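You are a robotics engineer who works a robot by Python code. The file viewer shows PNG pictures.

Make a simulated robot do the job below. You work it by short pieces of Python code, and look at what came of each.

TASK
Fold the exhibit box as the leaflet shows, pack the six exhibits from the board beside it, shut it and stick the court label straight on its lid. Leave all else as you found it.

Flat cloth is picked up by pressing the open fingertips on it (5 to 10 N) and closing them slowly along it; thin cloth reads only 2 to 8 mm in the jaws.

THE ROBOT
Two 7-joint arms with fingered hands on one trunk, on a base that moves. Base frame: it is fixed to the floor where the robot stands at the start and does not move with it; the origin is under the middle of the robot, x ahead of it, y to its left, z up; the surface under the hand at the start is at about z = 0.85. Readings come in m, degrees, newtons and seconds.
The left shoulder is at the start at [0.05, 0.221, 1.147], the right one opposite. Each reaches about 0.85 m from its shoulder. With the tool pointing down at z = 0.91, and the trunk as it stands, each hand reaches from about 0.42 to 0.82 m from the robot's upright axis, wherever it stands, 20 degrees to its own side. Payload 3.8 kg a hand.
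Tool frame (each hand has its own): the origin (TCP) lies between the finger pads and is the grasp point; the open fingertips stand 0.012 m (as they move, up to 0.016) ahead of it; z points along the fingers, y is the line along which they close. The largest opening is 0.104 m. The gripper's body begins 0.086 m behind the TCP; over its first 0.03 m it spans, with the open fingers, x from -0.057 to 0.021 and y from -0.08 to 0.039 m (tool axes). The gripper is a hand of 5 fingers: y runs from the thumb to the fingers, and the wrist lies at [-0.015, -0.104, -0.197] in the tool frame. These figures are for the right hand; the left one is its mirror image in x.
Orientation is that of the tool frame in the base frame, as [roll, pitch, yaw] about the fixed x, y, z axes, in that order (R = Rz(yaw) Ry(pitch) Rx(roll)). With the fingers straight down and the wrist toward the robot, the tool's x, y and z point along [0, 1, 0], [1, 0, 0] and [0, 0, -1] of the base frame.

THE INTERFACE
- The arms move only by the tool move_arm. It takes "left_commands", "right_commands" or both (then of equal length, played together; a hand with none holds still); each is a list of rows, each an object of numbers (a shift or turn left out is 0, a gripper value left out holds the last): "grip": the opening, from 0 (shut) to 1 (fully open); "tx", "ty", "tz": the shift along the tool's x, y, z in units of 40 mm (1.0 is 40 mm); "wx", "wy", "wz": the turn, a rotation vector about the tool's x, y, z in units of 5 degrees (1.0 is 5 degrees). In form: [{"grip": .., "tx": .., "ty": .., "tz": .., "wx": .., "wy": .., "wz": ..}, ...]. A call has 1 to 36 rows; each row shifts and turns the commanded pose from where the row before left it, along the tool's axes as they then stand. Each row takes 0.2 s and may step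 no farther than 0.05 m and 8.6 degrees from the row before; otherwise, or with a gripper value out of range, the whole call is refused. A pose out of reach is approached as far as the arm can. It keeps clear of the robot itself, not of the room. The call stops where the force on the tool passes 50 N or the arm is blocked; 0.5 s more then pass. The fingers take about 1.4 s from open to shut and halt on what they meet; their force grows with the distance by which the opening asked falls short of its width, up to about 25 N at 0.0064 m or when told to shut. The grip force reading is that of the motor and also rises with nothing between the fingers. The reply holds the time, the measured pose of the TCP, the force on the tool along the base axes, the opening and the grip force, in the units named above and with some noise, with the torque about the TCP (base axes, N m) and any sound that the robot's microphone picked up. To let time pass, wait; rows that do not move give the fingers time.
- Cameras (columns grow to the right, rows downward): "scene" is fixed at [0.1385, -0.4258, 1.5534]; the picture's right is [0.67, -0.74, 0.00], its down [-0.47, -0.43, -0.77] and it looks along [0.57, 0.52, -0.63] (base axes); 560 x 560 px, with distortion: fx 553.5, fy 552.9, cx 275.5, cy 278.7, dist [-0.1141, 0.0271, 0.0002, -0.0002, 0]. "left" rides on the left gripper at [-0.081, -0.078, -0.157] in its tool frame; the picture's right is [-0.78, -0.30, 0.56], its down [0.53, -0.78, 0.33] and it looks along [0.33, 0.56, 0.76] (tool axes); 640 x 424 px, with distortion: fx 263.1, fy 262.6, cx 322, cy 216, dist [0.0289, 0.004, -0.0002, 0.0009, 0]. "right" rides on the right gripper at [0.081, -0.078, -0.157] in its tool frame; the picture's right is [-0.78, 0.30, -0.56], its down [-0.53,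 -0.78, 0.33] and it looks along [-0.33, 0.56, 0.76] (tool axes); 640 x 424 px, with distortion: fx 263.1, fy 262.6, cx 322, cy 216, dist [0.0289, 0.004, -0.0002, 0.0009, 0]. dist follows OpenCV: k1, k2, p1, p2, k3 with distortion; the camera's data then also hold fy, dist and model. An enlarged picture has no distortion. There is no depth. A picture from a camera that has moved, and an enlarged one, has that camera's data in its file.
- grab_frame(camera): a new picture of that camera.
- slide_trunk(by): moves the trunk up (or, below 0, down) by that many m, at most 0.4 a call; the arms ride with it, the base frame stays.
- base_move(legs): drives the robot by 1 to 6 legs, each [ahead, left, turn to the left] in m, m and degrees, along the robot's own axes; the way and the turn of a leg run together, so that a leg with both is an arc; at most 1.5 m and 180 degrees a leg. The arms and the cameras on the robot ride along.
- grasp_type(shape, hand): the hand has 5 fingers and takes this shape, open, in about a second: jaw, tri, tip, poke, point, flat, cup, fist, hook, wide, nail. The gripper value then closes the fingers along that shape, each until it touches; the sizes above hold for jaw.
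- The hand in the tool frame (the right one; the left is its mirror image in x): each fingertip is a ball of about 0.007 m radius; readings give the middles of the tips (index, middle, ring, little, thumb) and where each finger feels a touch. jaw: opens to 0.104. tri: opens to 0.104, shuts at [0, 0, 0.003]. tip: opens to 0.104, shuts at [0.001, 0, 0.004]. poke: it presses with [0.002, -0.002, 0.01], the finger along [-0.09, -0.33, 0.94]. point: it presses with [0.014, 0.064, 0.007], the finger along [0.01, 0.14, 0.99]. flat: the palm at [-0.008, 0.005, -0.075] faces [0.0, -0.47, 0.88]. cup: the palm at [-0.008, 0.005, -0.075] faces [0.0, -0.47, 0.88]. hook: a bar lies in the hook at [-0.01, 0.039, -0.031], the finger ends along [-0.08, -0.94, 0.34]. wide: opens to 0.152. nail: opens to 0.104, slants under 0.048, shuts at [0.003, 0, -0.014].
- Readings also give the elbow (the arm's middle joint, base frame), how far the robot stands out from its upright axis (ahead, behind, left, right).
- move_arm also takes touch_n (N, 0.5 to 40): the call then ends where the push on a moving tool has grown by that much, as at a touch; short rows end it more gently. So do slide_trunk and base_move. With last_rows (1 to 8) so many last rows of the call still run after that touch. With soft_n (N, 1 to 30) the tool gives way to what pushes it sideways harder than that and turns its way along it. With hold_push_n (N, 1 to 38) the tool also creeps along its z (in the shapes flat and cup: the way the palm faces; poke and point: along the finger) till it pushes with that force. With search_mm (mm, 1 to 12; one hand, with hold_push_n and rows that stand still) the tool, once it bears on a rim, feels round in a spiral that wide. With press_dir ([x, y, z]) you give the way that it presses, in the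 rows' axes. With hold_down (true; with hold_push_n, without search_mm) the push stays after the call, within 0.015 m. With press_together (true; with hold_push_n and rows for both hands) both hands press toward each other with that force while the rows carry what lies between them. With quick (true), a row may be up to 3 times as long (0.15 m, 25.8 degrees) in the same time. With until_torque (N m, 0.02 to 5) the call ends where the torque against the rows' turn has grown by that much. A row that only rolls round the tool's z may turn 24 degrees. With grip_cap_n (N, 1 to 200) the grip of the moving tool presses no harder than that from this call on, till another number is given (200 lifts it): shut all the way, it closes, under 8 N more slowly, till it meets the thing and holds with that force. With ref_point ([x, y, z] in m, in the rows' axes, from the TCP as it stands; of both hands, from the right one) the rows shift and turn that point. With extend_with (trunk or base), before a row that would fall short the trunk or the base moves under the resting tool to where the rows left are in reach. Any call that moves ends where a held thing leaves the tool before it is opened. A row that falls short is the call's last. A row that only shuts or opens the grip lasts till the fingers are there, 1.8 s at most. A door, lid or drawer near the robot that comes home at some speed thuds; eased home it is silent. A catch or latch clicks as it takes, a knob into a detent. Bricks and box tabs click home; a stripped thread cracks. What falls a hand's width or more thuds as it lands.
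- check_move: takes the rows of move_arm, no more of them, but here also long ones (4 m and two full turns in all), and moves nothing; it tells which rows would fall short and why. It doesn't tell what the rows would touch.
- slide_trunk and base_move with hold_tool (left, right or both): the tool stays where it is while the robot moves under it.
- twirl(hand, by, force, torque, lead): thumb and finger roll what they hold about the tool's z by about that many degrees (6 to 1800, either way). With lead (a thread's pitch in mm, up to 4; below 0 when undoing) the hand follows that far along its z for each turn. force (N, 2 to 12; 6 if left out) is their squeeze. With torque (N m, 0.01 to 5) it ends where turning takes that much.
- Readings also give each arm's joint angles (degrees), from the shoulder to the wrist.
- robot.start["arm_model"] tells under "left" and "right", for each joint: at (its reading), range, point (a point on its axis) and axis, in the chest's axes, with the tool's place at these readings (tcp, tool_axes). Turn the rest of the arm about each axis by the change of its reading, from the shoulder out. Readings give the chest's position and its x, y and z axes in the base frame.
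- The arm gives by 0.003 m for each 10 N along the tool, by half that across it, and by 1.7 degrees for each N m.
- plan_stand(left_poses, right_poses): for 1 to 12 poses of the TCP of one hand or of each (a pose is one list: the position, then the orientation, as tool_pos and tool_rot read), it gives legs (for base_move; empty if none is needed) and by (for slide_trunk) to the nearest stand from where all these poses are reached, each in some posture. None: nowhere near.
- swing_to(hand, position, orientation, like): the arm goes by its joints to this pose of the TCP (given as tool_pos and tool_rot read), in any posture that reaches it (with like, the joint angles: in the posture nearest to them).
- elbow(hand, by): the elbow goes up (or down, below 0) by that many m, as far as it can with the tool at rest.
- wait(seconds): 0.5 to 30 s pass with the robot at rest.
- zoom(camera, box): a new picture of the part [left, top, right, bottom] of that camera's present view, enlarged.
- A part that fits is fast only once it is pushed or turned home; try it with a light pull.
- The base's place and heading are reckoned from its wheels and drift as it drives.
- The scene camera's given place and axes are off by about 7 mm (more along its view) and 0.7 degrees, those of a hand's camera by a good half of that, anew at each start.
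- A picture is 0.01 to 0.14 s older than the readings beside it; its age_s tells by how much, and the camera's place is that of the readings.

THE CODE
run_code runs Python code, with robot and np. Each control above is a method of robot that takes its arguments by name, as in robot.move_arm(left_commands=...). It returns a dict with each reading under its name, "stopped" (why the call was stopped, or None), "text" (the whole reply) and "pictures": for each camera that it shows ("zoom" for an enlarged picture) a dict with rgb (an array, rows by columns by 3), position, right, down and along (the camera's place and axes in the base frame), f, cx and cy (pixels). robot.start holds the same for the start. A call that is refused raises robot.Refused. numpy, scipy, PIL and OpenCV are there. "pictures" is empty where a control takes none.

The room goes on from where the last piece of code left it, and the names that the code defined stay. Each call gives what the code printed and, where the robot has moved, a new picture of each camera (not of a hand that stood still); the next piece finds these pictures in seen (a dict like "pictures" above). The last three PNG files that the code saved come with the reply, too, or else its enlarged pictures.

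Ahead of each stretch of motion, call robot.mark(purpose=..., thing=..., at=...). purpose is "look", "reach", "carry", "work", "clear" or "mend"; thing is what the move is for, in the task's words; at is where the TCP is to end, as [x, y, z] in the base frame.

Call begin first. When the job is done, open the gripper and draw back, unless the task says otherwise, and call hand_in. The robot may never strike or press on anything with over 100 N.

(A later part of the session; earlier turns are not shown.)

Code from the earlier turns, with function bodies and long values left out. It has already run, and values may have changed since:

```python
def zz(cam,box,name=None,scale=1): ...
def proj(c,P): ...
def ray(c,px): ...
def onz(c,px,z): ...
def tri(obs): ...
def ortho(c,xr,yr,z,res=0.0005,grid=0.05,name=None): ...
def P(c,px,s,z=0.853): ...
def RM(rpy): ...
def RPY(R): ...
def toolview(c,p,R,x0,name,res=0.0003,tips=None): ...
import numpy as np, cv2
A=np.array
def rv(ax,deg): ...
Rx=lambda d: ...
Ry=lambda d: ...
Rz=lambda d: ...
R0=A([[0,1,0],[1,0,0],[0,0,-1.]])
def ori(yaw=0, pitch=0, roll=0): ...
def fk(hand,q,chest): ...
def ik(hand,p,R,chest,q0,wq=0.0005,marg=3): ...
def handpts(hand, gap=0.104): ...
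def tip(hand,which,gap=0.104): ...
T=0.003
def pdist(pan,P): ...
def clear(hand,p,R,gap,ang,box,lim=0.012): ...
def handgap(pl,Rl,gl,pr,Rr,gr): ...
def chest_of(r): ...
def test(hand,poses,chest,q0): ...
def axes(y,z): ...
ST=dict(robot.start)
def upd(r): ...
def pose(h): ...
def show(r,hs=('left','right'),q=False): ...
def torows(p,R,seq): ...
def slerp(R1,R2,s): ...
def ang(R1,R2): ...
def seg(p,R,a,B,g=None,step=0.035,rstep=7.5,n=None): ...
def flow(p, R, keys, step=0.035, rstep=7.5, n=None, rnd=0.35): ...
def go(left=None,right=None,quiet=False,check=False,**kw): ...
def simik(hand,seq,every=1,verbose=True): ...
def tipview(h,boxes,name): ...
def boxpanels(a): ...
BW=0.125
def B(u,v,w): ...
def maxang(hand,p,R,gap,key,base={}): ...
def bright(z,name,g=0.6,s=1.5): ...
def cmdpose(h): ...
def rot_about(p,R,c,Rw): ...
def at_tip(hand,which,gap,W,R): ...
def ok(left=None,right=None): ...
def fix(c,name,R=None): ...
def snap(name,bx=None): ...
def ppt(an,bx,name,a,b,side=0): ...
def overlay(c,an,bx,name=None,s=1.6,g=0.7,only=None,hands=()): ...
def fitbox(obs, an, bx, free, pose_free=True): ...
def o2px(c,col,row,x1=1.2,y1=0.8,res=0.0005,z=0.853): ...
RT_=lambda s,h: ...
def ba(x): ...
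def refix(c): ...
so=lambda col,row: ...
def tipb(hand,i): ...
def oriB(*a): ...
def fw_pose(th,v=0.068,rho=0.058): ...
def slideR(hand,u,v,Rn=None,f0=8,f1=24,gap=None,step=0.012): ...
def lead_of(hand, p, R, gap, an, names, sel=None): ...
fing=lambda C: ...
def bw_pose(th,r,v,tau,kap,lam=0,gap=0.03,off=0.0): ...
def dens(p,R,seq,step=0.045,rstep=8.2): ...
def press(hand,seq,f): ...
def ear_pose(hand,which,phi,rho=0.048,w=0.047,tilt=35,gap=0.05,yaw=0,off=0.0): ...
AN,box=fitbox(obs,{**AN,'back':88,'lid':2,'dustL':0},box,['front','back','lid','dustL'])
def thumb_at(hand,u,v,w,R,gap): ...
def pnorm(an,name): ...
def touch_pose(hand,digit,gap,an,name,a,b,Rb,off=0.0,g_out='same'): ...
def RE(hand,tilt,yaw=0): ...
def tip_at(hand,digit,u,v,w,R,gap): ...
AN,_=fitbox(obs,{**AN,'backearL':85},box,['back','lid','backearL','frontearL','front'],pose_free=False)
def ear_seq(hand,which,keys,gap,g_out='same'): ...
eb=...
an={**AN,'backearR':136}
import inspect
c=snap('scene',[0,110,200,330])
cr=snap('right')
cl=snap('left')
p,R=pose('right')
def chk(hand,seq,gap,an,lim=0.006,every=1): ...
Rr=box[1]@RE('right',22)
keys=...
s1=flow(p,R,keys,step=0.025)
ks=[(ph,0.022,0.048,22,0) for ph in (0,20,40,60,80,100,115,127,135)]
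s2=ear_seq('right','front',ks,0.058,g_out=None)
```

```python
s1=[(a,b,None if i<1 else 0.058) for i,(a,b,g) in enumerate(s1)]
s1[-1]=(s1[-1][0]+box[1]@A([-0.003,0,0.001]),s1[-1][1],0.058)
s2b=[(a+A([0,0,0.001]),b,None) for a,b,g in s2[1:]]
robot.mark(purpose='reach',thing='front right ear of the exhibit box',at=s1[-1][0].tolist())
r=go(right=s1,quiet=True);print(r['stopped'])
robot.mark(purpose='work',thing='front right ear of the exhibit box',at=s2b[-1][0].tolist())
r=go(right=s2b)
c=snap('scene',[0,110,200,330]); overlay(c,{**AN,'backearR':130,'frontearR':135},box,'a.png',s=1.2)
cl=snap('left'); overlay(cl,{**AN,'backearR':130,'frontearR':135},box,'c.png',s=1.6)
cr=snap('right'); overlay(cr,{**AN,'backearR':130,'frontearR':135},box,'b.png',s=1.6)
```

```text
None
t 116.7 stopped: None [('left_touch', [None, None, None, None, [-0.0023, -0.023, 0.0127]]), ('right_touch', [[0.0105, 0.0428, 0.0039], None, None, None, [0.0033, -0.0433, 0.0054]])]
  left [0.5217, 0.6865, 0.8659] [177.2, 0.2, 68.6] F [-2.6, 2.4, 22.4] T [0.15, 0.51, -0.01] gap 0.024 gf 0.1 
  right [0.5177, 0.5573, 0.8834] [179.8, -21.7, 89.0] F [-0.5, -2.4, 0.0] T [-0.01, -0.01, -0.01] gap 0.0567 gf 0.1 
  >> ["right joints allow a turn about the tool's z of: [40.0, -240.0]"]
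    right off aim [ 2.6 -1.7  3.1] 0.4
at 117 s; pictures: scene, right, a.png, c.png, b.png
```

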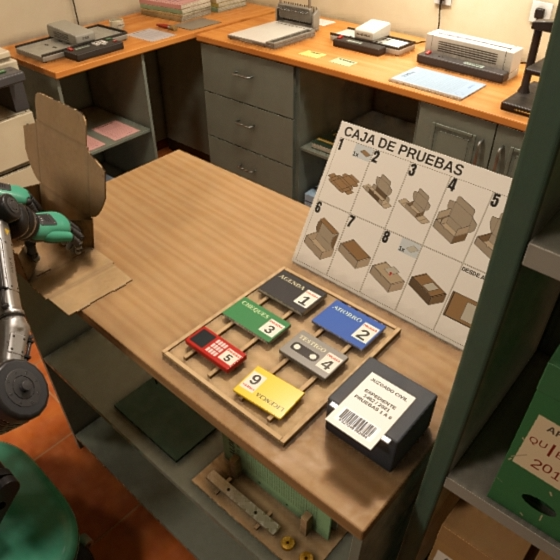

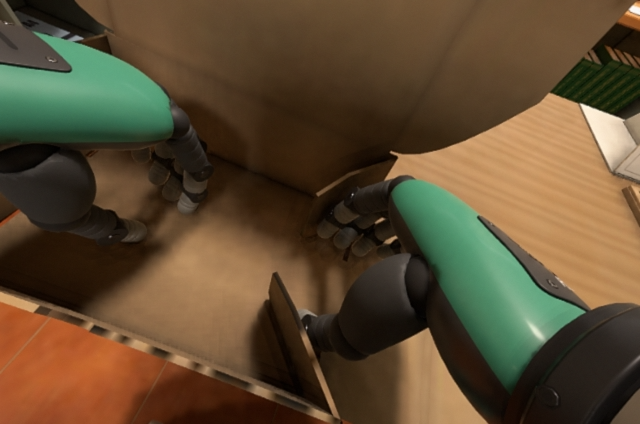

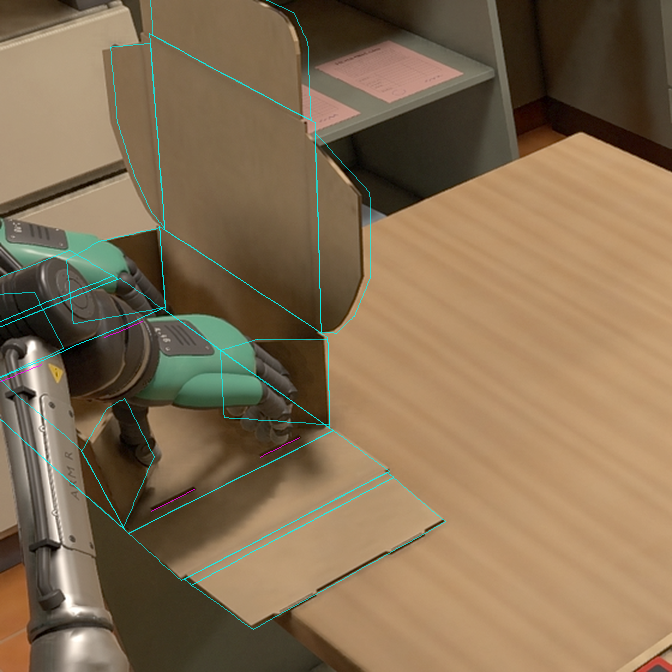

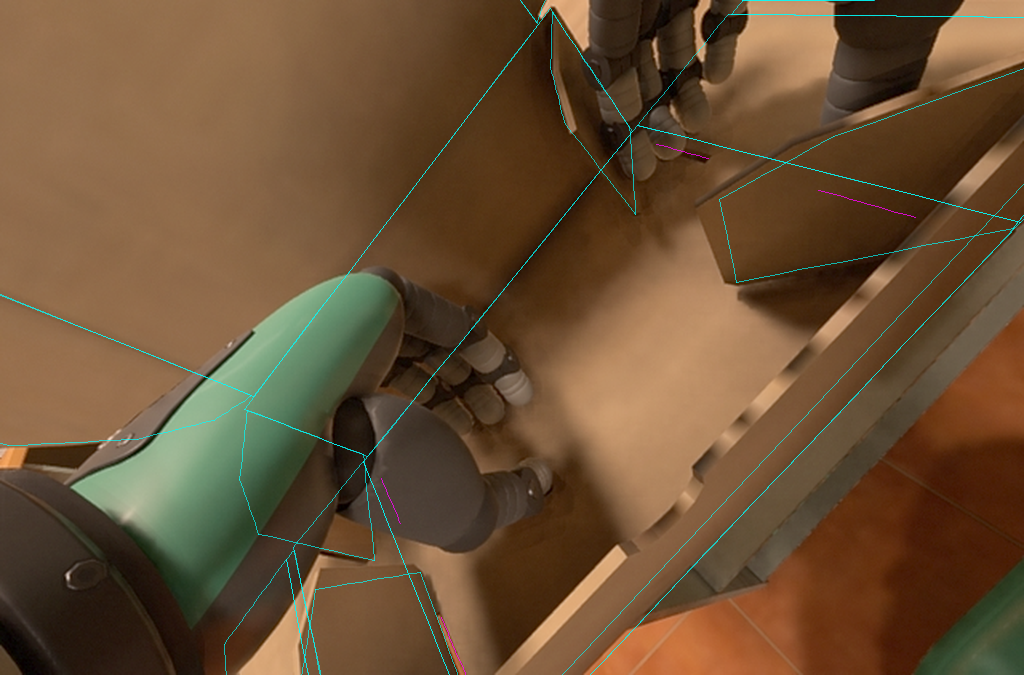

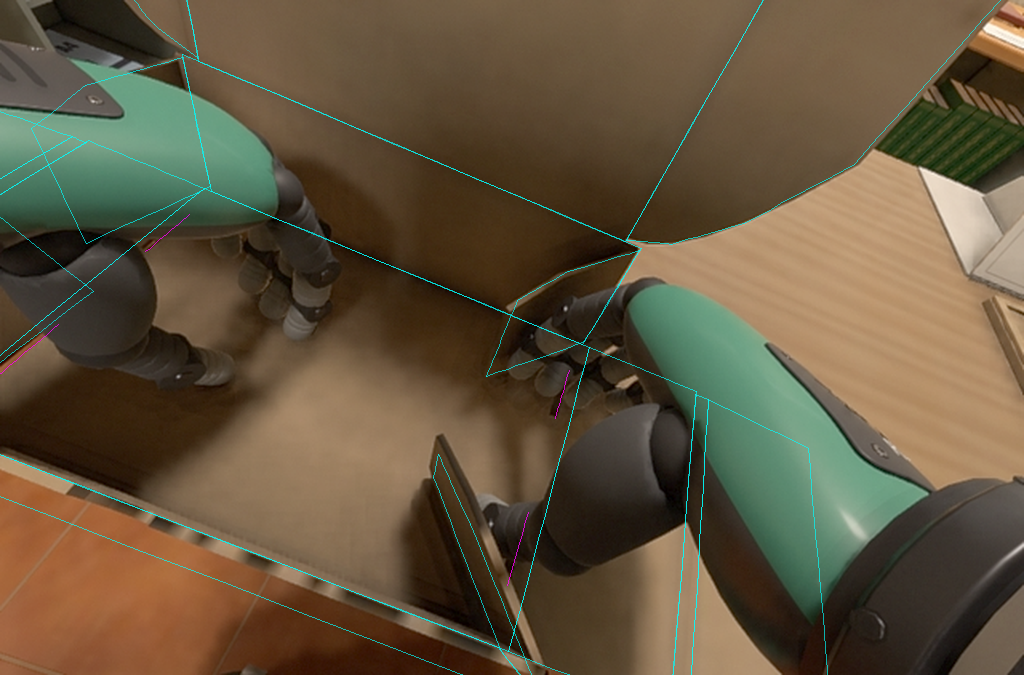

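```python
AN.update(backearR=96,frontearR=96,front=86)
def thumbarc(side,phi,r,u,off=0.0085):
    s=1 if side=='L' else -1;t=np.radians(phi)
    return A([u,s*(BW+r*np.cos(t)+off*np.sin(t)),T/2+r*np.sin(t)-off*np.cos(t)])
print(np.round(ori(0,60,0),2)); print(np.round(ori(0,0,20),2)); print(np.round(ori(20,0,0),2))
p,R=pose('right')
def RR(pitch,roll,yaw=0): return box[1]@Rx(roll)@Rz(yaw)@Ry(-pitch)@R0
print(np.round(RR(60,0),2))
k=[tip_at('right','thumb',0.045,-0.135,0.028,RR(0,20),0.058),
   tip_at('right','thumb',0.012,-0.172,0.028,RR(20,12),0.066),
   tip_at('right','thumb',-0.024,-0.184,0.008,RR(48,4),0.07),
   tip_at('right','thumb',-0.016,-0.186,-0.02,RR(68,0),0.07),
   tip_at('right','thumb',0.012,-0.186,-0.018,RR(72,0),0.07)]
s1=flow(p,R,k,step=0.03)
chk('right',s1,0.058,AN)
s2=[]
for ph in (0,12,25,38,51,64,76,85,91):
    Rn=RR(72,-ph*0.5);s=tip_at('right','thumb',*thumbarc('R',ph,0.061,0.012),Rn,0.07);s2.append((s[0],s[1],None))
    print(ph,clear('right',s[0],s[1],0.07,{**AN,'sideR':ph},box,0.008),round(handgap(*pose('left'),0.025,s[0],s[1],0.07),3))
print(len(s1),len(s2),ok(right=s1+s2))
simik('right',s1+s2,3)
```

```text
[[ 0.    0.5   0.87]
 [ 1.    0.    0.  ]
 [ 0.    0.87 -0.5 ]]
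[[ 0.34  0.94  0.  ]
 [ 0.94 -0.34  0.  ]
 [ 0.    0.   -1.  ]]
[[-0.34  0.94  0.  ]
 [ 0.94  0.34  0.  ]
 [ 0.    0.   -1.  ]]
[[ 0.02  0.5   0.87]
 [ 1.   -0.01 -0.02]
 [ 0.    0.87 -0.5 ]]
0 [ 0.08  -0.124  0.031] {'frontearR': (-1, (0, -36, 2)), 'backearR': (-7, (6, 36, 4))}
1 [ 0.075 -0.144  0.033] {}
2 [ 0.064 -0.157  0.037] {}
3 [ 0.053 -0.169  0.041] {}
4 [ 0.042 -0.177  0.043] {}
5 [ 0.03  -0.18   0.042] {}
6 [ 0.018 -0.183  0.042] {}
7 [ 0.008 -0.185  0.04 ] {}
8 [ 0.002 -0.186  0.036] {}
9 [-0.    -0.186  0.028] {}
10 [-0.001 -0.186  0.021] {}
11 [ 0.023 -0.186  0.023] {'sideR': (4, (0, -41, -14))}
0 {'sideR': (-5, (0, -41, -14)), 'spineR': (3, (0, -41, -9)), 'table': (8, (0, -42, 2))} 0.157
12 {'sideR': (-5, (0, -41, -14)), 'spineR': (3, (0, -41, -9))} 0.144
25 {'sideR': (-5, (0, -41, -14)), 'spineR': (3, (0, -41, -14))} 0.128
38 {'sideR': (-5, (0, -41, -14)), 'spineR': (2, (0, -41, -14))} 0.11
51 {'sideR': (-5, (0, -41, -14)), 'spineR': (1, (0, -41, -14))} 0.092
64 {'sideR': (-5, (0, -41, -14)), 'spineR': (1, (0, -41, -14))} 0.073
76 {'sideR': (-5, (0, -41, -14)), 'spineR': (1, (0, -41, -14))} 0.057
85 {'front': (3, (0, -40, -26)), 'frontearR': (3, (0, -41, -20)), 'sideR': (-4, (0, -41, -14)), 'spineR': (0, (0, -41, -14)), 'innerR': (8, (0, -41, -14))} 0.047
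91 {'front': (-3, (0, -41, -20)), 'frontearR': (-3, (0, -41, -20)), 'sideR': (-4, (0, -41, -14)), 'spineR': (0, (0, -41, -14)), 'innerR': (8, (0, -41, -14))} 0.04
right hand would fall short: row 5, 6, 7, 8, 9 (row 5: joint 4 at its end (1 is at the shoulder); short by 0.015 m and 7.0 degrees; another posture of the arm reaches the last pose; with extend_with the robot looks for a place from which the rows are in reach)
right fingertips at the last pose, as now bent (base frame): [[0.478, 0.578, 0.958], [0.477, 0.566, 0.971], [0.473, 0.556, 0.983], [0.462, 0.549, 0.997], [0.453, 0.526, 0.915]]
12 9 False
0 [ 36.  38. -45. 129.  26. -80.  68.] err 0.000 0.0 [0.26 0.18 0.95]
3 [ 39.  51. -60. 141.   3. -80.  82.] err 0.011 1.2 [0.24 0.13 0.98]
6 [ 19.  48. -70. 141. -51. -81.  88.] err 0.018 3.8 [0.18 0.15 0.94]
9 [  7.  50. -71. 134. -84. -78.  98.] err 0.000 0.0 [0.13 0.14 0.94]
12 [  5.  45. -66. 124. -98. -75. 105.] err 0.000 0.0 [0.13 0.16 0.92]
15 [  4.  44. -63. 132. -95. -66.  79.] err 0.000 0.0 [0.12 0.16 0.92]
18 [  6.  37. -64. 133. -89. -59.  50.] err 0.000 0.0 [0.13 0.19 0.9 ]
20 [  6.  33. -65. 132. -87. -56.  38.] err 0.000 0.0 [0.13 0.21 0.89]
at 117 s; pictures: scene
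```

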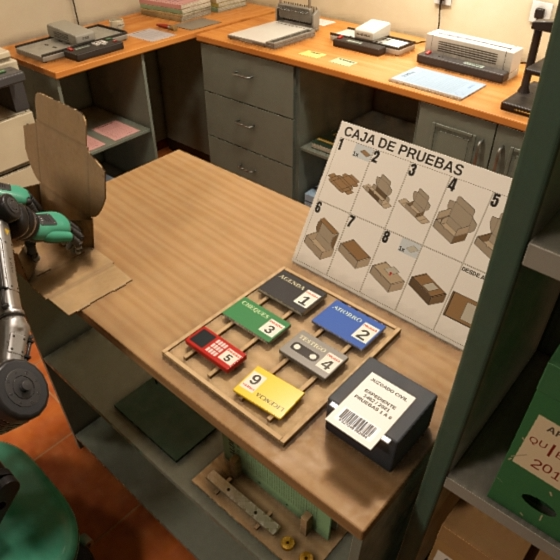

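```python
def liftR(P,Y,fr,gap=0.07,verbose=True):
    k=[tip_at('right','thumb',0.045,-0.135,0.028,RR(0,20),0.058),
       tip_at('right','thumb',0.012,-0.175,0.028,RR(P*0.25,12,Y*0.55),0.066),
       tip_at('right','thumb',-0.024,-0.195,0.006,RR(P*0.7,4,Y*0.95),gap),
       tip_at('right','thumb',-0.016,-0.194,-0.022,RR(P*0.95,0,Y),gap),
       tip_at('right','thumb',0.012,-0.184,-0.021,RR(P,0,Y),gap)]
    s1=flow(p,R,k,step=0.03)
    if verbose:chk('right',s1,0.058,AN)
    s2=[]
    for ph in (0,12,25,38,51,64,76,85,91):
        Rn=RR(P,-ph*fr,Y);s=tip_at('right','thumb',*thumbarc('R',ph,0.059,0.013,0.0085+0.005*(1-ph/91)),Rn,gap);s2.append((s[0],s[1],None))
        if verbose:print(ph,clear('right',s[0],s[1],gap,{**AN,'sideR':ph},box,0.006),round(handgap(*pose('left'),0.025,s[0],s[1],gap),3))
    return s1,s2
s1,s2=liftR(65,35,0.6)
print(len(s1),len(s2),ok(right=s1+s2))
simik('right',s1+s2,3)
```

```text
0 [ 0.08  -0.124  0.031] {'frontearR': (-2, (0, -36, 2)), 'backearR': (-7, (6, 36, 4))}
1 [ 0.076 -0.141  0.032] {}
2 [ 0.066 -0.149  0.036] {}
3 [ 0.057 -0.158  0.04 ] {}
4 [ 0.046 -0.165  0.042] {}
5 [ 0.035 -0.17   0.042] {}
6 [ 0.024 -0.174  0.041] {}
7 [ 0.012 -0.178  0.04 ] {}
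8 [ 0.002 -0.181  0.037] {}
9 [-0.001 -0.183  0.028] {}
10 [ 0.001 -0.183  0.017] {}
11 [ 0.025 -0.175  0.018] {'sideR': (1, (0, -40, -26)), 'spineR': (2, (0, -40, -26)), 'innerR': (5, (0, -40, -26))}
0 {'sideR': (-6, (0, -41, -20)), 'spineR': (-4, (0, -41, -20)), 'innerR': (2, (0, -40, -26))} 0.164
12 {'sideR': (-6, (0, -41, -20)), 'spineR': (-4, (0, -41, -20)), 'innerR': (1, (0, -40, -26))} 0.149
25 {'sideR': (-6, (0, -41, -20)), 'spineR': (-4, (0, -41, -20)), 'innerR': (1, (0, -40, -26))} 0.132
38 {'sideR': (-5, (0, -41, -20)), 'spineR': (-4, (0, -41, -20)), 'innerR': (0, (0, -40, -26))} 0.114
51 {'sideR': (-5, (0, -41, -20)), 'spineR': (-3, (0, -41, -20)), 'innerR': (0, (0, -40, -26))} 0.096
64 {'sideR': (-4, (0, -41, -20)), 'spineR': (-3, (0, -41, -14)), 'innerR': (0, (0, -40, -26))} 0.076
76 {'sideR': (-4, (0, -41, -20)), 'spineR': (-3, (0, -41, -14)), 'innerR': (0, (0, -40, -26))} 0.057
85 {'sideR': (-3, (0, -41, -14)), 'spineR': (-3, (0, -41, -14)), 'innerR': (0, (0, -40, -26))} 0.044
91 {'front': (1, (0, -41, -20)), 'frontearR': (0, (0, -41, -20)), 'sideR': (-3, (0, -41, -14)), 'spineR': (-3, (0, -41, -14)), 'innerR': (0, (0, -40, -26))} 0.035
right hand would fall short: row 6, 7, 8, 9 (row 6: joint 4 at its end (1 is at the shoulder); short by 0.012 m and 7.0 degrees; the last pose is in reach with the trunk moved by 0.05 m; with extend_with the robot looks for a place from which the rows are in reach)
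right fingertips at the last pose, as now bent (base frame): [[0.478, 0.593, 0.929], [0.487, 0.585, 0.941], [0.494, 0.578, 0.954], [0.494, 0.572, 0.973], [0.454, 0.528, 0.91]]
12 9 False
0 [ 35.  37. -44. 129.  25. -81.  67.] err 0.000 0.0 [0.25 0.19 0.94]
3 [ 27.  53. -44. 141.  17. -64.  62.] err 0.000 0.0 [0.21 0.12 0.98]
6 [ 43.  75. -78. 141. -34. -36. 102.] err 0.021 3.7 [0.19 0.07 1.07]
9 [ 29.  77. -81. 138. -86. -46. 129.] err 0.000 0.0 [0.16 0.07 1.07]
12 [  28.   70.  -80.  127. -100.  -51.  138.] err 0.000 0.0 [0.17 0.08 1.03]
15 [ 34.  73. -76. 141. -67. -38.  95.] err 0.005 1.1 [0.18 0.08 1.05]
18 [ 50.  55. -83. 141. -27. -51.  43.] err 0.032 2.8 [0.25 0.12 1.01]
20 [ 46.  43. -76. 141. -14. -66.  20.] err 0.025 1.6 [0.27 0.17 0.97]
at 117 s; pictures: scene
```

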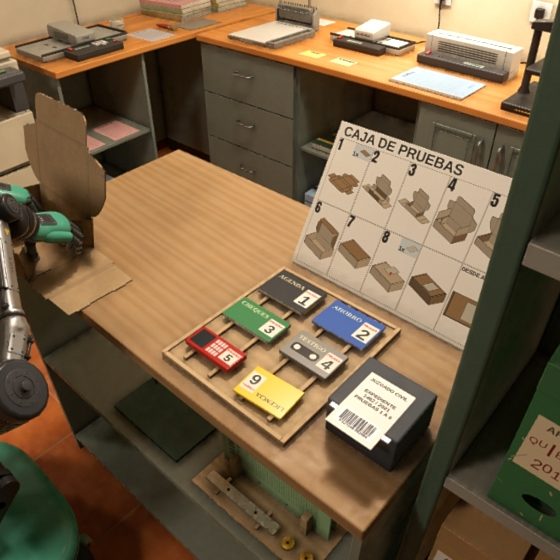

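```python
def wdist(hand,p,R):
    s=1 if hand=='left' else -1
    ax=A(ST['chest axes']);sh=A(ST['chest position'])+ax.T@A([0.05,s*0.221,0])*0+ax[0]*0.0+ax[1]*s*0.221
    am=robot.start['arm_model'][hand]
    return np.linalg.norm(p+R@A([0.015*s,-0.104,-0.197])-sh)
print(robot.start['arm_model']['right'])
print([round(wdist('right',a,b),3) for a,b,g in s1+s2])
for P,Y,fr in [(65,60,0.5),(65,75,0.5),(75,50,0.4),(65,0,0.5),(75,-15,0.5)]:
    a1,a2=liftR(P,Y,fr,verbose=False);print(P,Y,fr,[round(wdist('right',a,b),3) for a,b,g in a1+a2])
```

```text
{'at': [87.6, 44.8, -52.48, 119.89, -118.02, 105.09, -119.65], 'range': [[-66.0, 170.0], [-23.0, 147.0], [-147.0, 147.0], [2.0, 144.0], [-164.0, 164.0], [-115.0, 115.0], [-172.0, 172.0]], 'point': [[0.0397, -0.1521, 0.0002], [0.0397, -0.2211, 0.0002], [0.1018, -0.2829, -0.0024], [0.264, -0.4103, 0.0089], [0.3068, -0.332, 0.0716], [0.3408, -0.1448, 0.188], [0.3798, -0.1448, 0.1492]], 'axis': [[0.0, -1.0, 0.0], [-0.0416, 0.0, -0.9991], [0.709, -0.7046, -0.0295], [-0.3958, -0.4322, 0.8103], [0.1527, 0.8391, 0.5221], [-0.6135, 0.4947, -0.6156], [0.7084, 0.0001, -0.7058]], 'slides': [False, False, False, False, False, False, False], 'tcp': [0.472, -0.1298, 0.0075], 'tool_axes': [[-0.0001, 1.0, 0.0001], [0.99, 0.0001, 0.1409], [0.1409, 0.0001, -0.99]]}
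[np.float64(0.358), np.float64(0.344), np.float64(0.323), np.float64(0.304), np.float64(0.288), np.float64(0.276), np.float64(0.27), np.float64(0.272), np.float64(0.281), np.float64(0.305), np.float64(0.336), np.float64(0.361), np.float64(0.355), np.float64(0.331), np.float64(0.307), np.float64(0.287), np.float64(0.273), np.float64(0.264), np.float64(0.263), np.float64(0.266), np.float64(0.271)]
65 60 0.5 [np.float64(0.358), np.float64(0.348), np.float64(0.334), np.float64(0.322), np.float64(0.313), np.float64(0.305), np.float64(0.3), np.float64(0.299), np.float64(0.303), np.float64(0.312), np.float64(0.326), np.float64(0.351), np.float64(0.383), np.float64(0.409), np.float64(0.403), np.float64(0.38), np.float64(0.357), np.float64(0.336), np.float64(0.318), np.float64(0.306), np.float64(0.299), np.float64(0.298), np.float64(0.299)]
65 75 0.5 [np.float64(0.358), np.float64(0.348), np.float64(0.337), np.float64(0.328), np.float64(0.321), np.float64(0.316), np.float64(0.314), np.float64(0.315), np.float64(0.32), np.float64(0.33), np.float64(0.343), np.float64(0.359), np.float64(0.386), np.float64(0.42), np.float64(0.448), np.float64(0.442), np.float64(0.42), np.float64(0.398), np.float64(0.378), np.float64(0.361), np.float64(0.349), np.float64(0.343), np.float64(0.341), np.float64(0.341)]
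75 50 0.4 [np.float64(0.358), np.float64(0.346), np.float64(0.329), np.float64(0.314), np.float64(0.302), np.float64(0.292), np.float64(0.287), np.float64(0.287), np.float64(0.294), np.float64(0.306), np.float64(0.325), np.float64(0.354), np.float64(0.387), np.float64(0.415), np.float64(0.408), np.float64(0.387), np.float64(0.364), np.float64(0.343), np.float64(0.324), np.float64(0.308), np.float64(0.297), np.float64(0.292), np.float64(0.289)]
65 0 0.5 [np.float64(0.358), np.float64(0.336), np.float64(0.306), np.float64(0.282), np.float64(0.267), np.float64(0.261), np.float64(0.262), np.float64(0.274), np.float64(0.3), np.float64(0.33), np.float64(0.356), np.float64(0.349), np.float64(0.338), np.float64(0.327), np.float64(0.32), np.float64(0.315), np.float64(0.315), np.float64(0.319), np.float64(0.324), np.float64(0.328)]
75 -15 0.5 [np.float64(0.358), np.float64(0.339), np.float64(0.313), np.float64(0.293), np.float64(0.279), np.float64(0.273), np.float64(0.274), np.float64(0.282), np.float64(0.296), np.float64(0.319), np.float64(0.349), np.float64(0.38), np.float64(0.407), np.float64(0.4), np.float64(0.392), np.float64(0.384), np.float64(0.378), np.float64(0.374), np.float64(0.373), np.float64(0.375), np.float64(0.377), np.float64(0.38)]
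at 117 s; pictures: none, as the robot has not moved
```

```python
s1,s2=liftR(74,55,0.35)
print(len(s1),len(s2),ok(right=s1+s2))
simik('right',s1+s2,3)
```

```text
0 [ 0.08  -0.124  0.031] {'frontearR': (-1, (0, -36, 2)), 'backearR': (-7, (6, 36, 4))}
1 [ 0.076 -0.139  0.032] {'backearR': (6, (6, 40, 4))}
2 [ 0.069 -0.144  0.035] {}
3 [ 0.061 -0.149  0.039] {}
4 [ 0.053 -0.154  0.042] {}
5 [ 0.044 -0.159  0.044] {}
6 [ 0.034 -0.163  0.045] {}
7 [ 0.024 -0.167  0.044] {}
8 [ 0.013 -0.171  0.044] {}
9 [ 0.002 -0.174  0.043] {}
10 [-0.007 -0.178  0.04 ] {}
11 [-0.009 -0.181  0.03 ] {}
12 [-0.007 -0.183  0.02 ] {}
13 [ 0.018 -0.176  0.02 ] {'sideR': (4, (0, -40, -26)), 'spineR': (2, (0, -39, -31)), 'innerR': (2, (0, -39, -31))}
0 {'sideR': (-3, (0, -41, -20)), 'spineR': (-5, (0, -40, -26)), 'innerR': (-5, (0, -40, -26))} 0.162
12 {'sideR': (-1, (0, -41, -20)), 'spineR': (-4, (0, -40, -26)), 'innerR': (-4, (0, -40, -26))} 0.153
25 {'sideR': (0, (0, -41, -14)), 'spineR': (-2, (0, -40, -26)), 'innerR': (-2, (0, -40, -26))} 0.141
38 {'sideR': (2, (0, -41, -14)), 'spineR': (1, (0, -40, -26)), 'innerR': (1, (0, -40, -26))} 0.127
51 {'sideR': (2, (0, -42, 2)), 'spineR': (3, (0, -41, -14)), 'innerR': (3, (0, -40, -26))} 0.112
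64 {'sideR': (1, (0, -42, 2)), 'spineR': (4, (0, -41, -9)), 'innerR': (6, (0, -41, -20))} 0.096
76 {'sideR': (1, (0, -42, 2)), 'spineR': (5, (0, -41, -9)), 'innerR': (5, (-30, 33, -65))} 0.08
85 {'sideR': (0, (0, -42, 2)), 'spineR': (5, (0, -41, -9)), 'innerR': (3, (-29, 37, -55))} 0.067
91 {'frontearR': (5, (0, -42, 2)), 'sideR': (0, (0, -42, 2)), 'spineR': (5, (0, -41, -9)), 'innerR': (1, (-29, 40, -50))} 0.059
14 9 True
0 [ 36.  38. -45. 129.  26. -80.  68.] err 0.000 0.0 [0.26 0.18 0.95]
3 [ 30.  54. -45. 138.  23. -60.  60.] err 0.000 0.0 [0.21 0.12 0.98]
6 [ 48.  76. -73. 141.  -6. -28.  82.] err 0.006 1.2 [0.19 0.07 1.08]
9 [ 40.  83. -81. 137. -96. -26. 152.] err 0.000 0.0 [0.16 0.06 1.1 ]
12 [  57.   73. -109.  119. -124.  -58.  169.] err 0.000 0.0 [0.2  0.07 1.07]
15 [  62.   72. -109.  119. -123.  -55.  169.] err 0.000 0.0 [0.21 0.08 1.07]
18 [  64.   78. -100.  133. -115.  -32.  158.] err 0.000 0.0 [0.19 0.07 1.1 ]
21 [ 65.  74. -92. 140. -70. -17. 113.] err 0.000 0.0 [0.21 0.07 1.09]
22 [ 62.  73. -88. 141. -54. -15.  96.] err 0.000 0.0 [0.22 0.08 1.08]
at 117 s; pictures: scene
```

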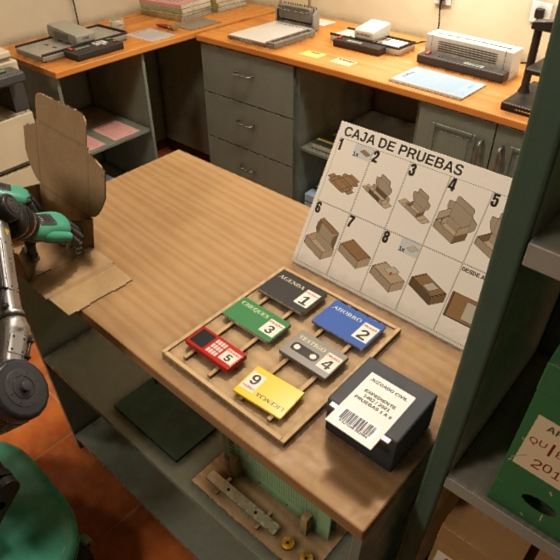

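```python
def liftR(P,Y,fr,gap=0.07,verbose=True):
    k=[tip_at('right','thumb',0.045,-0.138,0.028,RR(2,20),0.058),
       tip_at('right','thumb',0.052,-0.178,0.028,RR(P*0.36,12,Y*0.5),0.066),
       tip_at('right','thumb',0.028,-0.192,0.024,RR(P*0.8,4,Y*0.9),gap),
       tip_at('right','thumb',-0.022,-0.19,0.008,RR(P,0,Y),gap),
       tip_at('right','thumb',-0.016,-0.187,-0.022,RR(P,0,Y),gap),
       tip_at('right','thumb',0.012,-0.184,-0.021,RR(P,0,Y),gap)]
    s1=flow(p,R,k,step=0.03)
    if verbose:chk('right',s1,0.058,AN)
    s2=[]
    for ph in (0,12,25,38,51,64,76,85,91):
        Rn=RR(P,-ph*fr,Y);s=tip_at('right','thumb',*thumbarc('R',ph,0.059,0.013,0.0085+0.004*(1-ph/91)),Rn,gap);s2.append((s[0],s[1],None))
        if verbose:print(ph,clear('right',s[0],s[1],gap,{**AN,'sideR':ph},box,0.006),round(handgap(*pose('left'),0.025,s[0],s[1],gap),3))
    return s1,s2
s1,s2=liftR(74,15,0.45)
print([round(float(wdist('right',a,b)),3) for a,b,g in s1+s2])
print(len(s1),len(s2),ok(right=s1+s2))
simik('right',s1+s2,3)
```

```text
0 [ 0.079 -0.123  0.032] {'frontearR': (-2, (0, -36, 2)), 'backearR': (-7, (6, 36, 4))}
1 [ 0.082 -0.144  0.033] {}
2 [ 0.083 -0.154  0.038] {}
3 [ 0.085 -0.165  0.042] {}
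4 [ 0.084 -0.173  0.047] {}
5 [ 0.08  -0.179  0.05 ] {}
6 [ 0.072 -0.182  0.053] {}
7 [ 0.063 -0.185  0.056] {}
8 [ 0.054 -0.188  0.059] {}
9 [ 0.04  -0.189  0.059] {}
10 [ 0.014 -0.189  0.055] {'sideR': (5, (0, -42, 2))}
11 [-0.01  -0.187  0.046] {}
12 [-0.005 -0.185  0.022] {}
13 [ 0.021 -0.181  0.02 ] {}
0 {'sideR': (-3, (0, -41, -14)), 'spineR': (3, (0, -41, -14))} 0.164
12 {'sideR': (-3, (0, -41, -14)), 'spineR': (2, (0, -41, -14))} 0.152
25 {'sideR': (-3, (0, -41, -14)), 'spineR': (2, (0, -41, -14))} 0.136
38 {'sideR': (-3, (0, -41, -14)), 'spineR': (1, (0, -41, -14))} 0.12
51 {'sideR': (-3, (0, -41, -14)), 'spineR': (1, (0, -41, -14))} 0.101
64 {'sideR': (-2, (0, -41, -14)), 'spineR': (1, (0, -41, -14))} 0.082
76 {'sideR': (-2, (0, -41, -14)), 'spineR': (1, (0, -41, -14))} 0.065
85 {'sideR': (-2, (0, -41, -14)), 'spineR': (1, (0, -41, -14))} 0.053
91 {'front': (2, (0, -41, -20)), 'frontearR': (1, (0, -41, -20)), 'sideR': (-2, (0, -41, -14)), 'spineR': (1, (0, -41, -14))} 0.046
[0.354, 0.342, 0.327, 0.315, 0.305, 0.297, 0.292, 0.293, 0.299, 0.308, 0.319, 0.337, 0.363, 0.376, 0.367, 0.35, 0.333, 0.317, 0.305, 0.296, 0.292, 0.292, 0.292]
14 9 True
0 [ 35.  37. -45. 130.  24. -80.  68.] err 0.000 0.0 [0.25 0.18 0.94]
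3 [ 26.  48. -45. 138.   5. -69.  70.] err 0.000 0.0 [0.21 0.14 0.96]
6 [ 29.  61. -64. 141. -34. -61.  93.] err 0.005 0.6 [0.19 0.1  1.  ]
9 [ 17.  62. -68. 137. -76. -63. 109.] err 0.000 0.0 [0.16 0.1  0.99]
12 [  10.   57.  -74.  124. -105.  -72.  121.] err 0.000 0.0 [0.14 0.12 0.97]
15 [ 12.  57. -69. 128. -99. -65. 114.] err 0.000 0.0 [0.14 0.12 0.97]
18 [ 12.  57. -66. 138. -86. -55.  84.] err 0.000 0.0 [0.15 0.12 0.97]
21 [ 16.  49. -67. 141. -70. -52.  51.] err 0.000 0.0 [0.16 0.15 0.94]
22 [ 14.  46. -66. 140. -68. -51.  45.] err 0.000 0.0 [0.16 0.16 0.93]
at 117 s; pictures: scene
```

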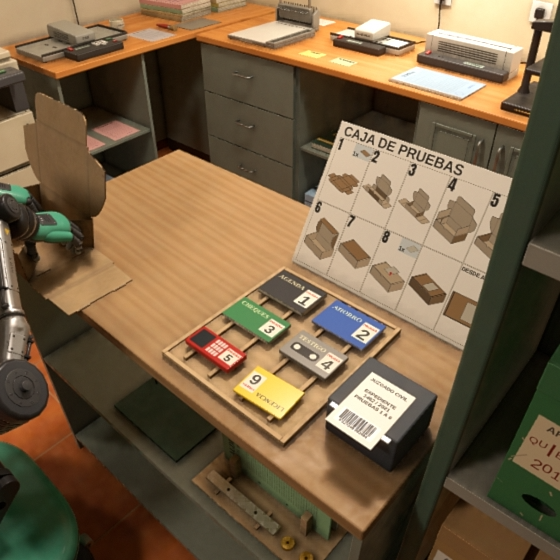

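```python
s1[10]=(s1[10][0]+A([0,0,0.004]),)+s1[10][1:];s1[11]=(s1[11][0]+A([-0.003,0,0.003]),)+s1[11][1:]
s1=[(a,b,None if i<1 else g) for i,(a,b,g) in enumerate(s1)]
robot.mark(purpose='reach',thing='right side wall of the exhibit box',at=s1[-1][0].tolist())
r=go(right=s1)
c=snap('scene',[0,110,200,330]); overlay(c,AN,box,'a.png',s=1.2)
cl=snap('left'); overlay(cl,AN,box,'c.png',s=1.6)
cr=snap('right'); overlay(cr,AN,box,'b.png',s=1.6)
print(tipb('right',4))
```

```text
t 120.1 stopped: None [('left_touch', [None, None, None, None, [-0.0047, -0.0229, 0.0124]])]
  left [0.5219, 0.6867, 0.8657] [177.2, 0.2, 68.7] F [-1.2, 1.1, 21.6] T [0.13, 0.5, -0.05] gap 0.025 gf 0.0 
  right [0.4601, 0.4712, 0.8676] [105.9, -0.6, 103.8] F [-0.3, 0.1, 0.3] T [0.03, 0.02, 0.0] gap 0.0683 gf 0.0 
  >> ["right joints allow a turn about the tool's z of: [130.0, -110.0]"]
    right off aim [-1.1 -0.6 -2.5] 0.6
[ 0.0107 -0.1836 -0.0244]
at 120 s; pictures: scene, right, a.png, c.png, b.png
```

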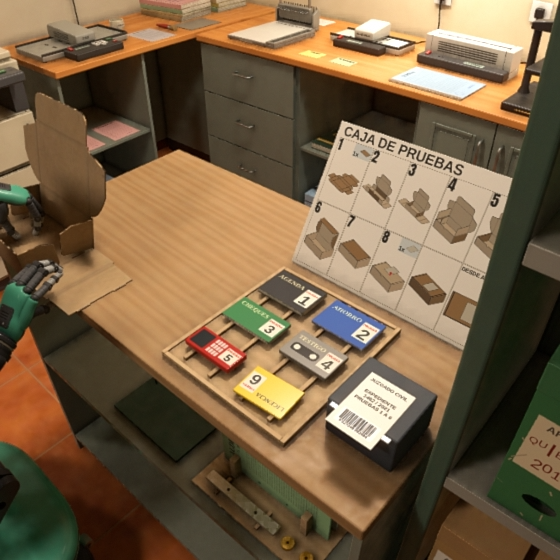

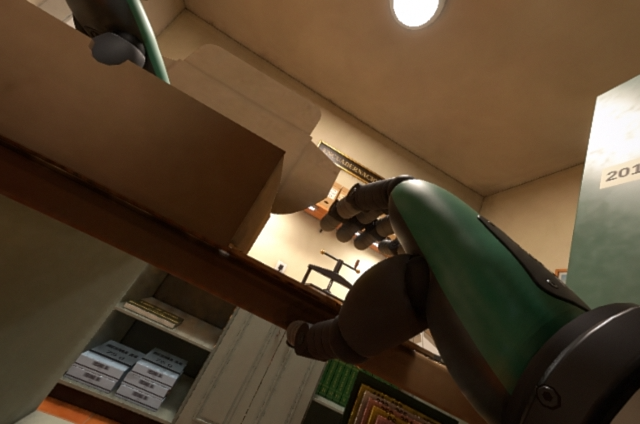

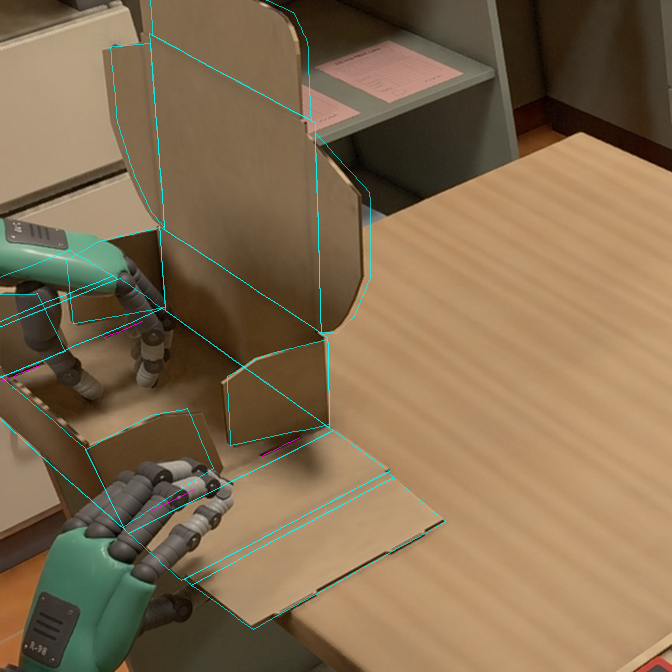

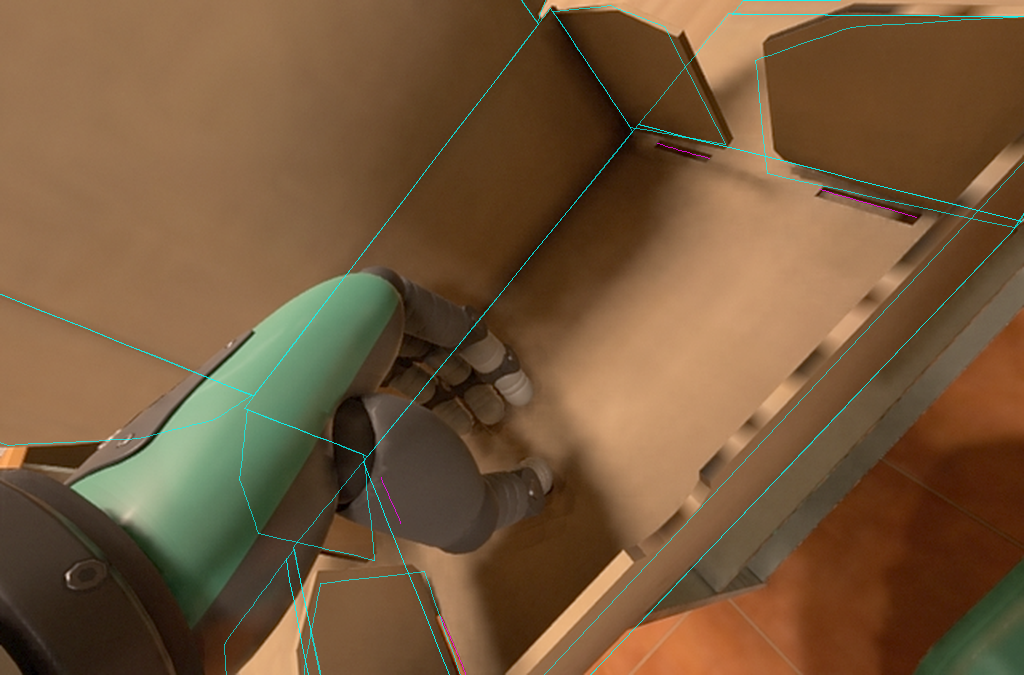

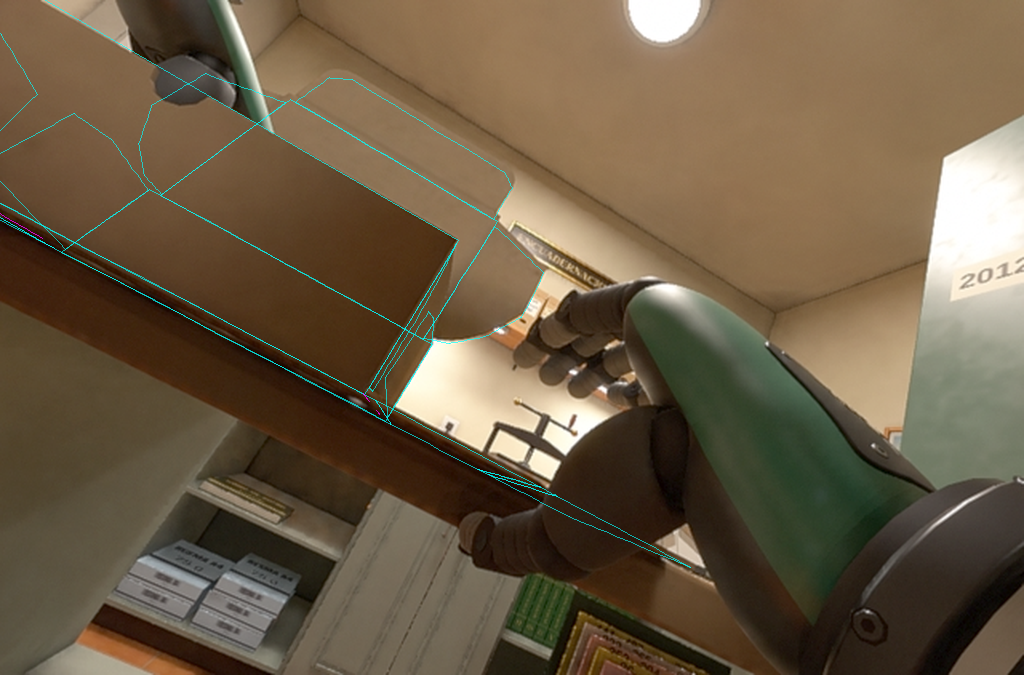

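```python
AN.update(frontearR=87,backearR=97)
s2b=s2[1:]
robot.mark(purpose='work',thing='right side wall of the exhibit box',at=s2b[-1][0].tolist())
r=go(right=s2b)
an={**AN,'sideR':90}
c=snap('scene',[0,110,200,330]); overlay(c,an,box,'a.png',s=1.2)
cl=snap('left'); overlay(cl,an,box,'c.png',s=1.6)
cr=snap('right'); overlay(cr,an,box,'b.png',s=1.6)
print(tipb('right',4))
```

```text
t 122.2 stopped: None [('left_touch', [None, None, None, None, [-0.0038, -0.0233, 0.0126]]), ('right_touch', [None, None, None, None, [0.004, -0.0383, 0.0027]])]
  left [0.522, 0.6865, 0.8657] [177.2, 0.2, 68.7] F [-0.6, 2.6, 20.5] T [0.12, 0.51, -0.04] gap 0.0254 gf 0.1 
  right [0.4615, 0.552, 0.9384] [118.9, 39.4, 108.6] F [0.4, -1.6, -0.7] T [-0.03, -0.04, 0.04] gap 0.0686 gf 0.1 
  >> ["right joints allow a turn about the tool's z of: [70.0, -10.0]"]
    right off aim [-2.1  2.4 -1.6] 0.2
[ 0.0111 -0.1298  0.0581]
at 122 s; pictures: scene, right, a.png, c.png, b.png
```

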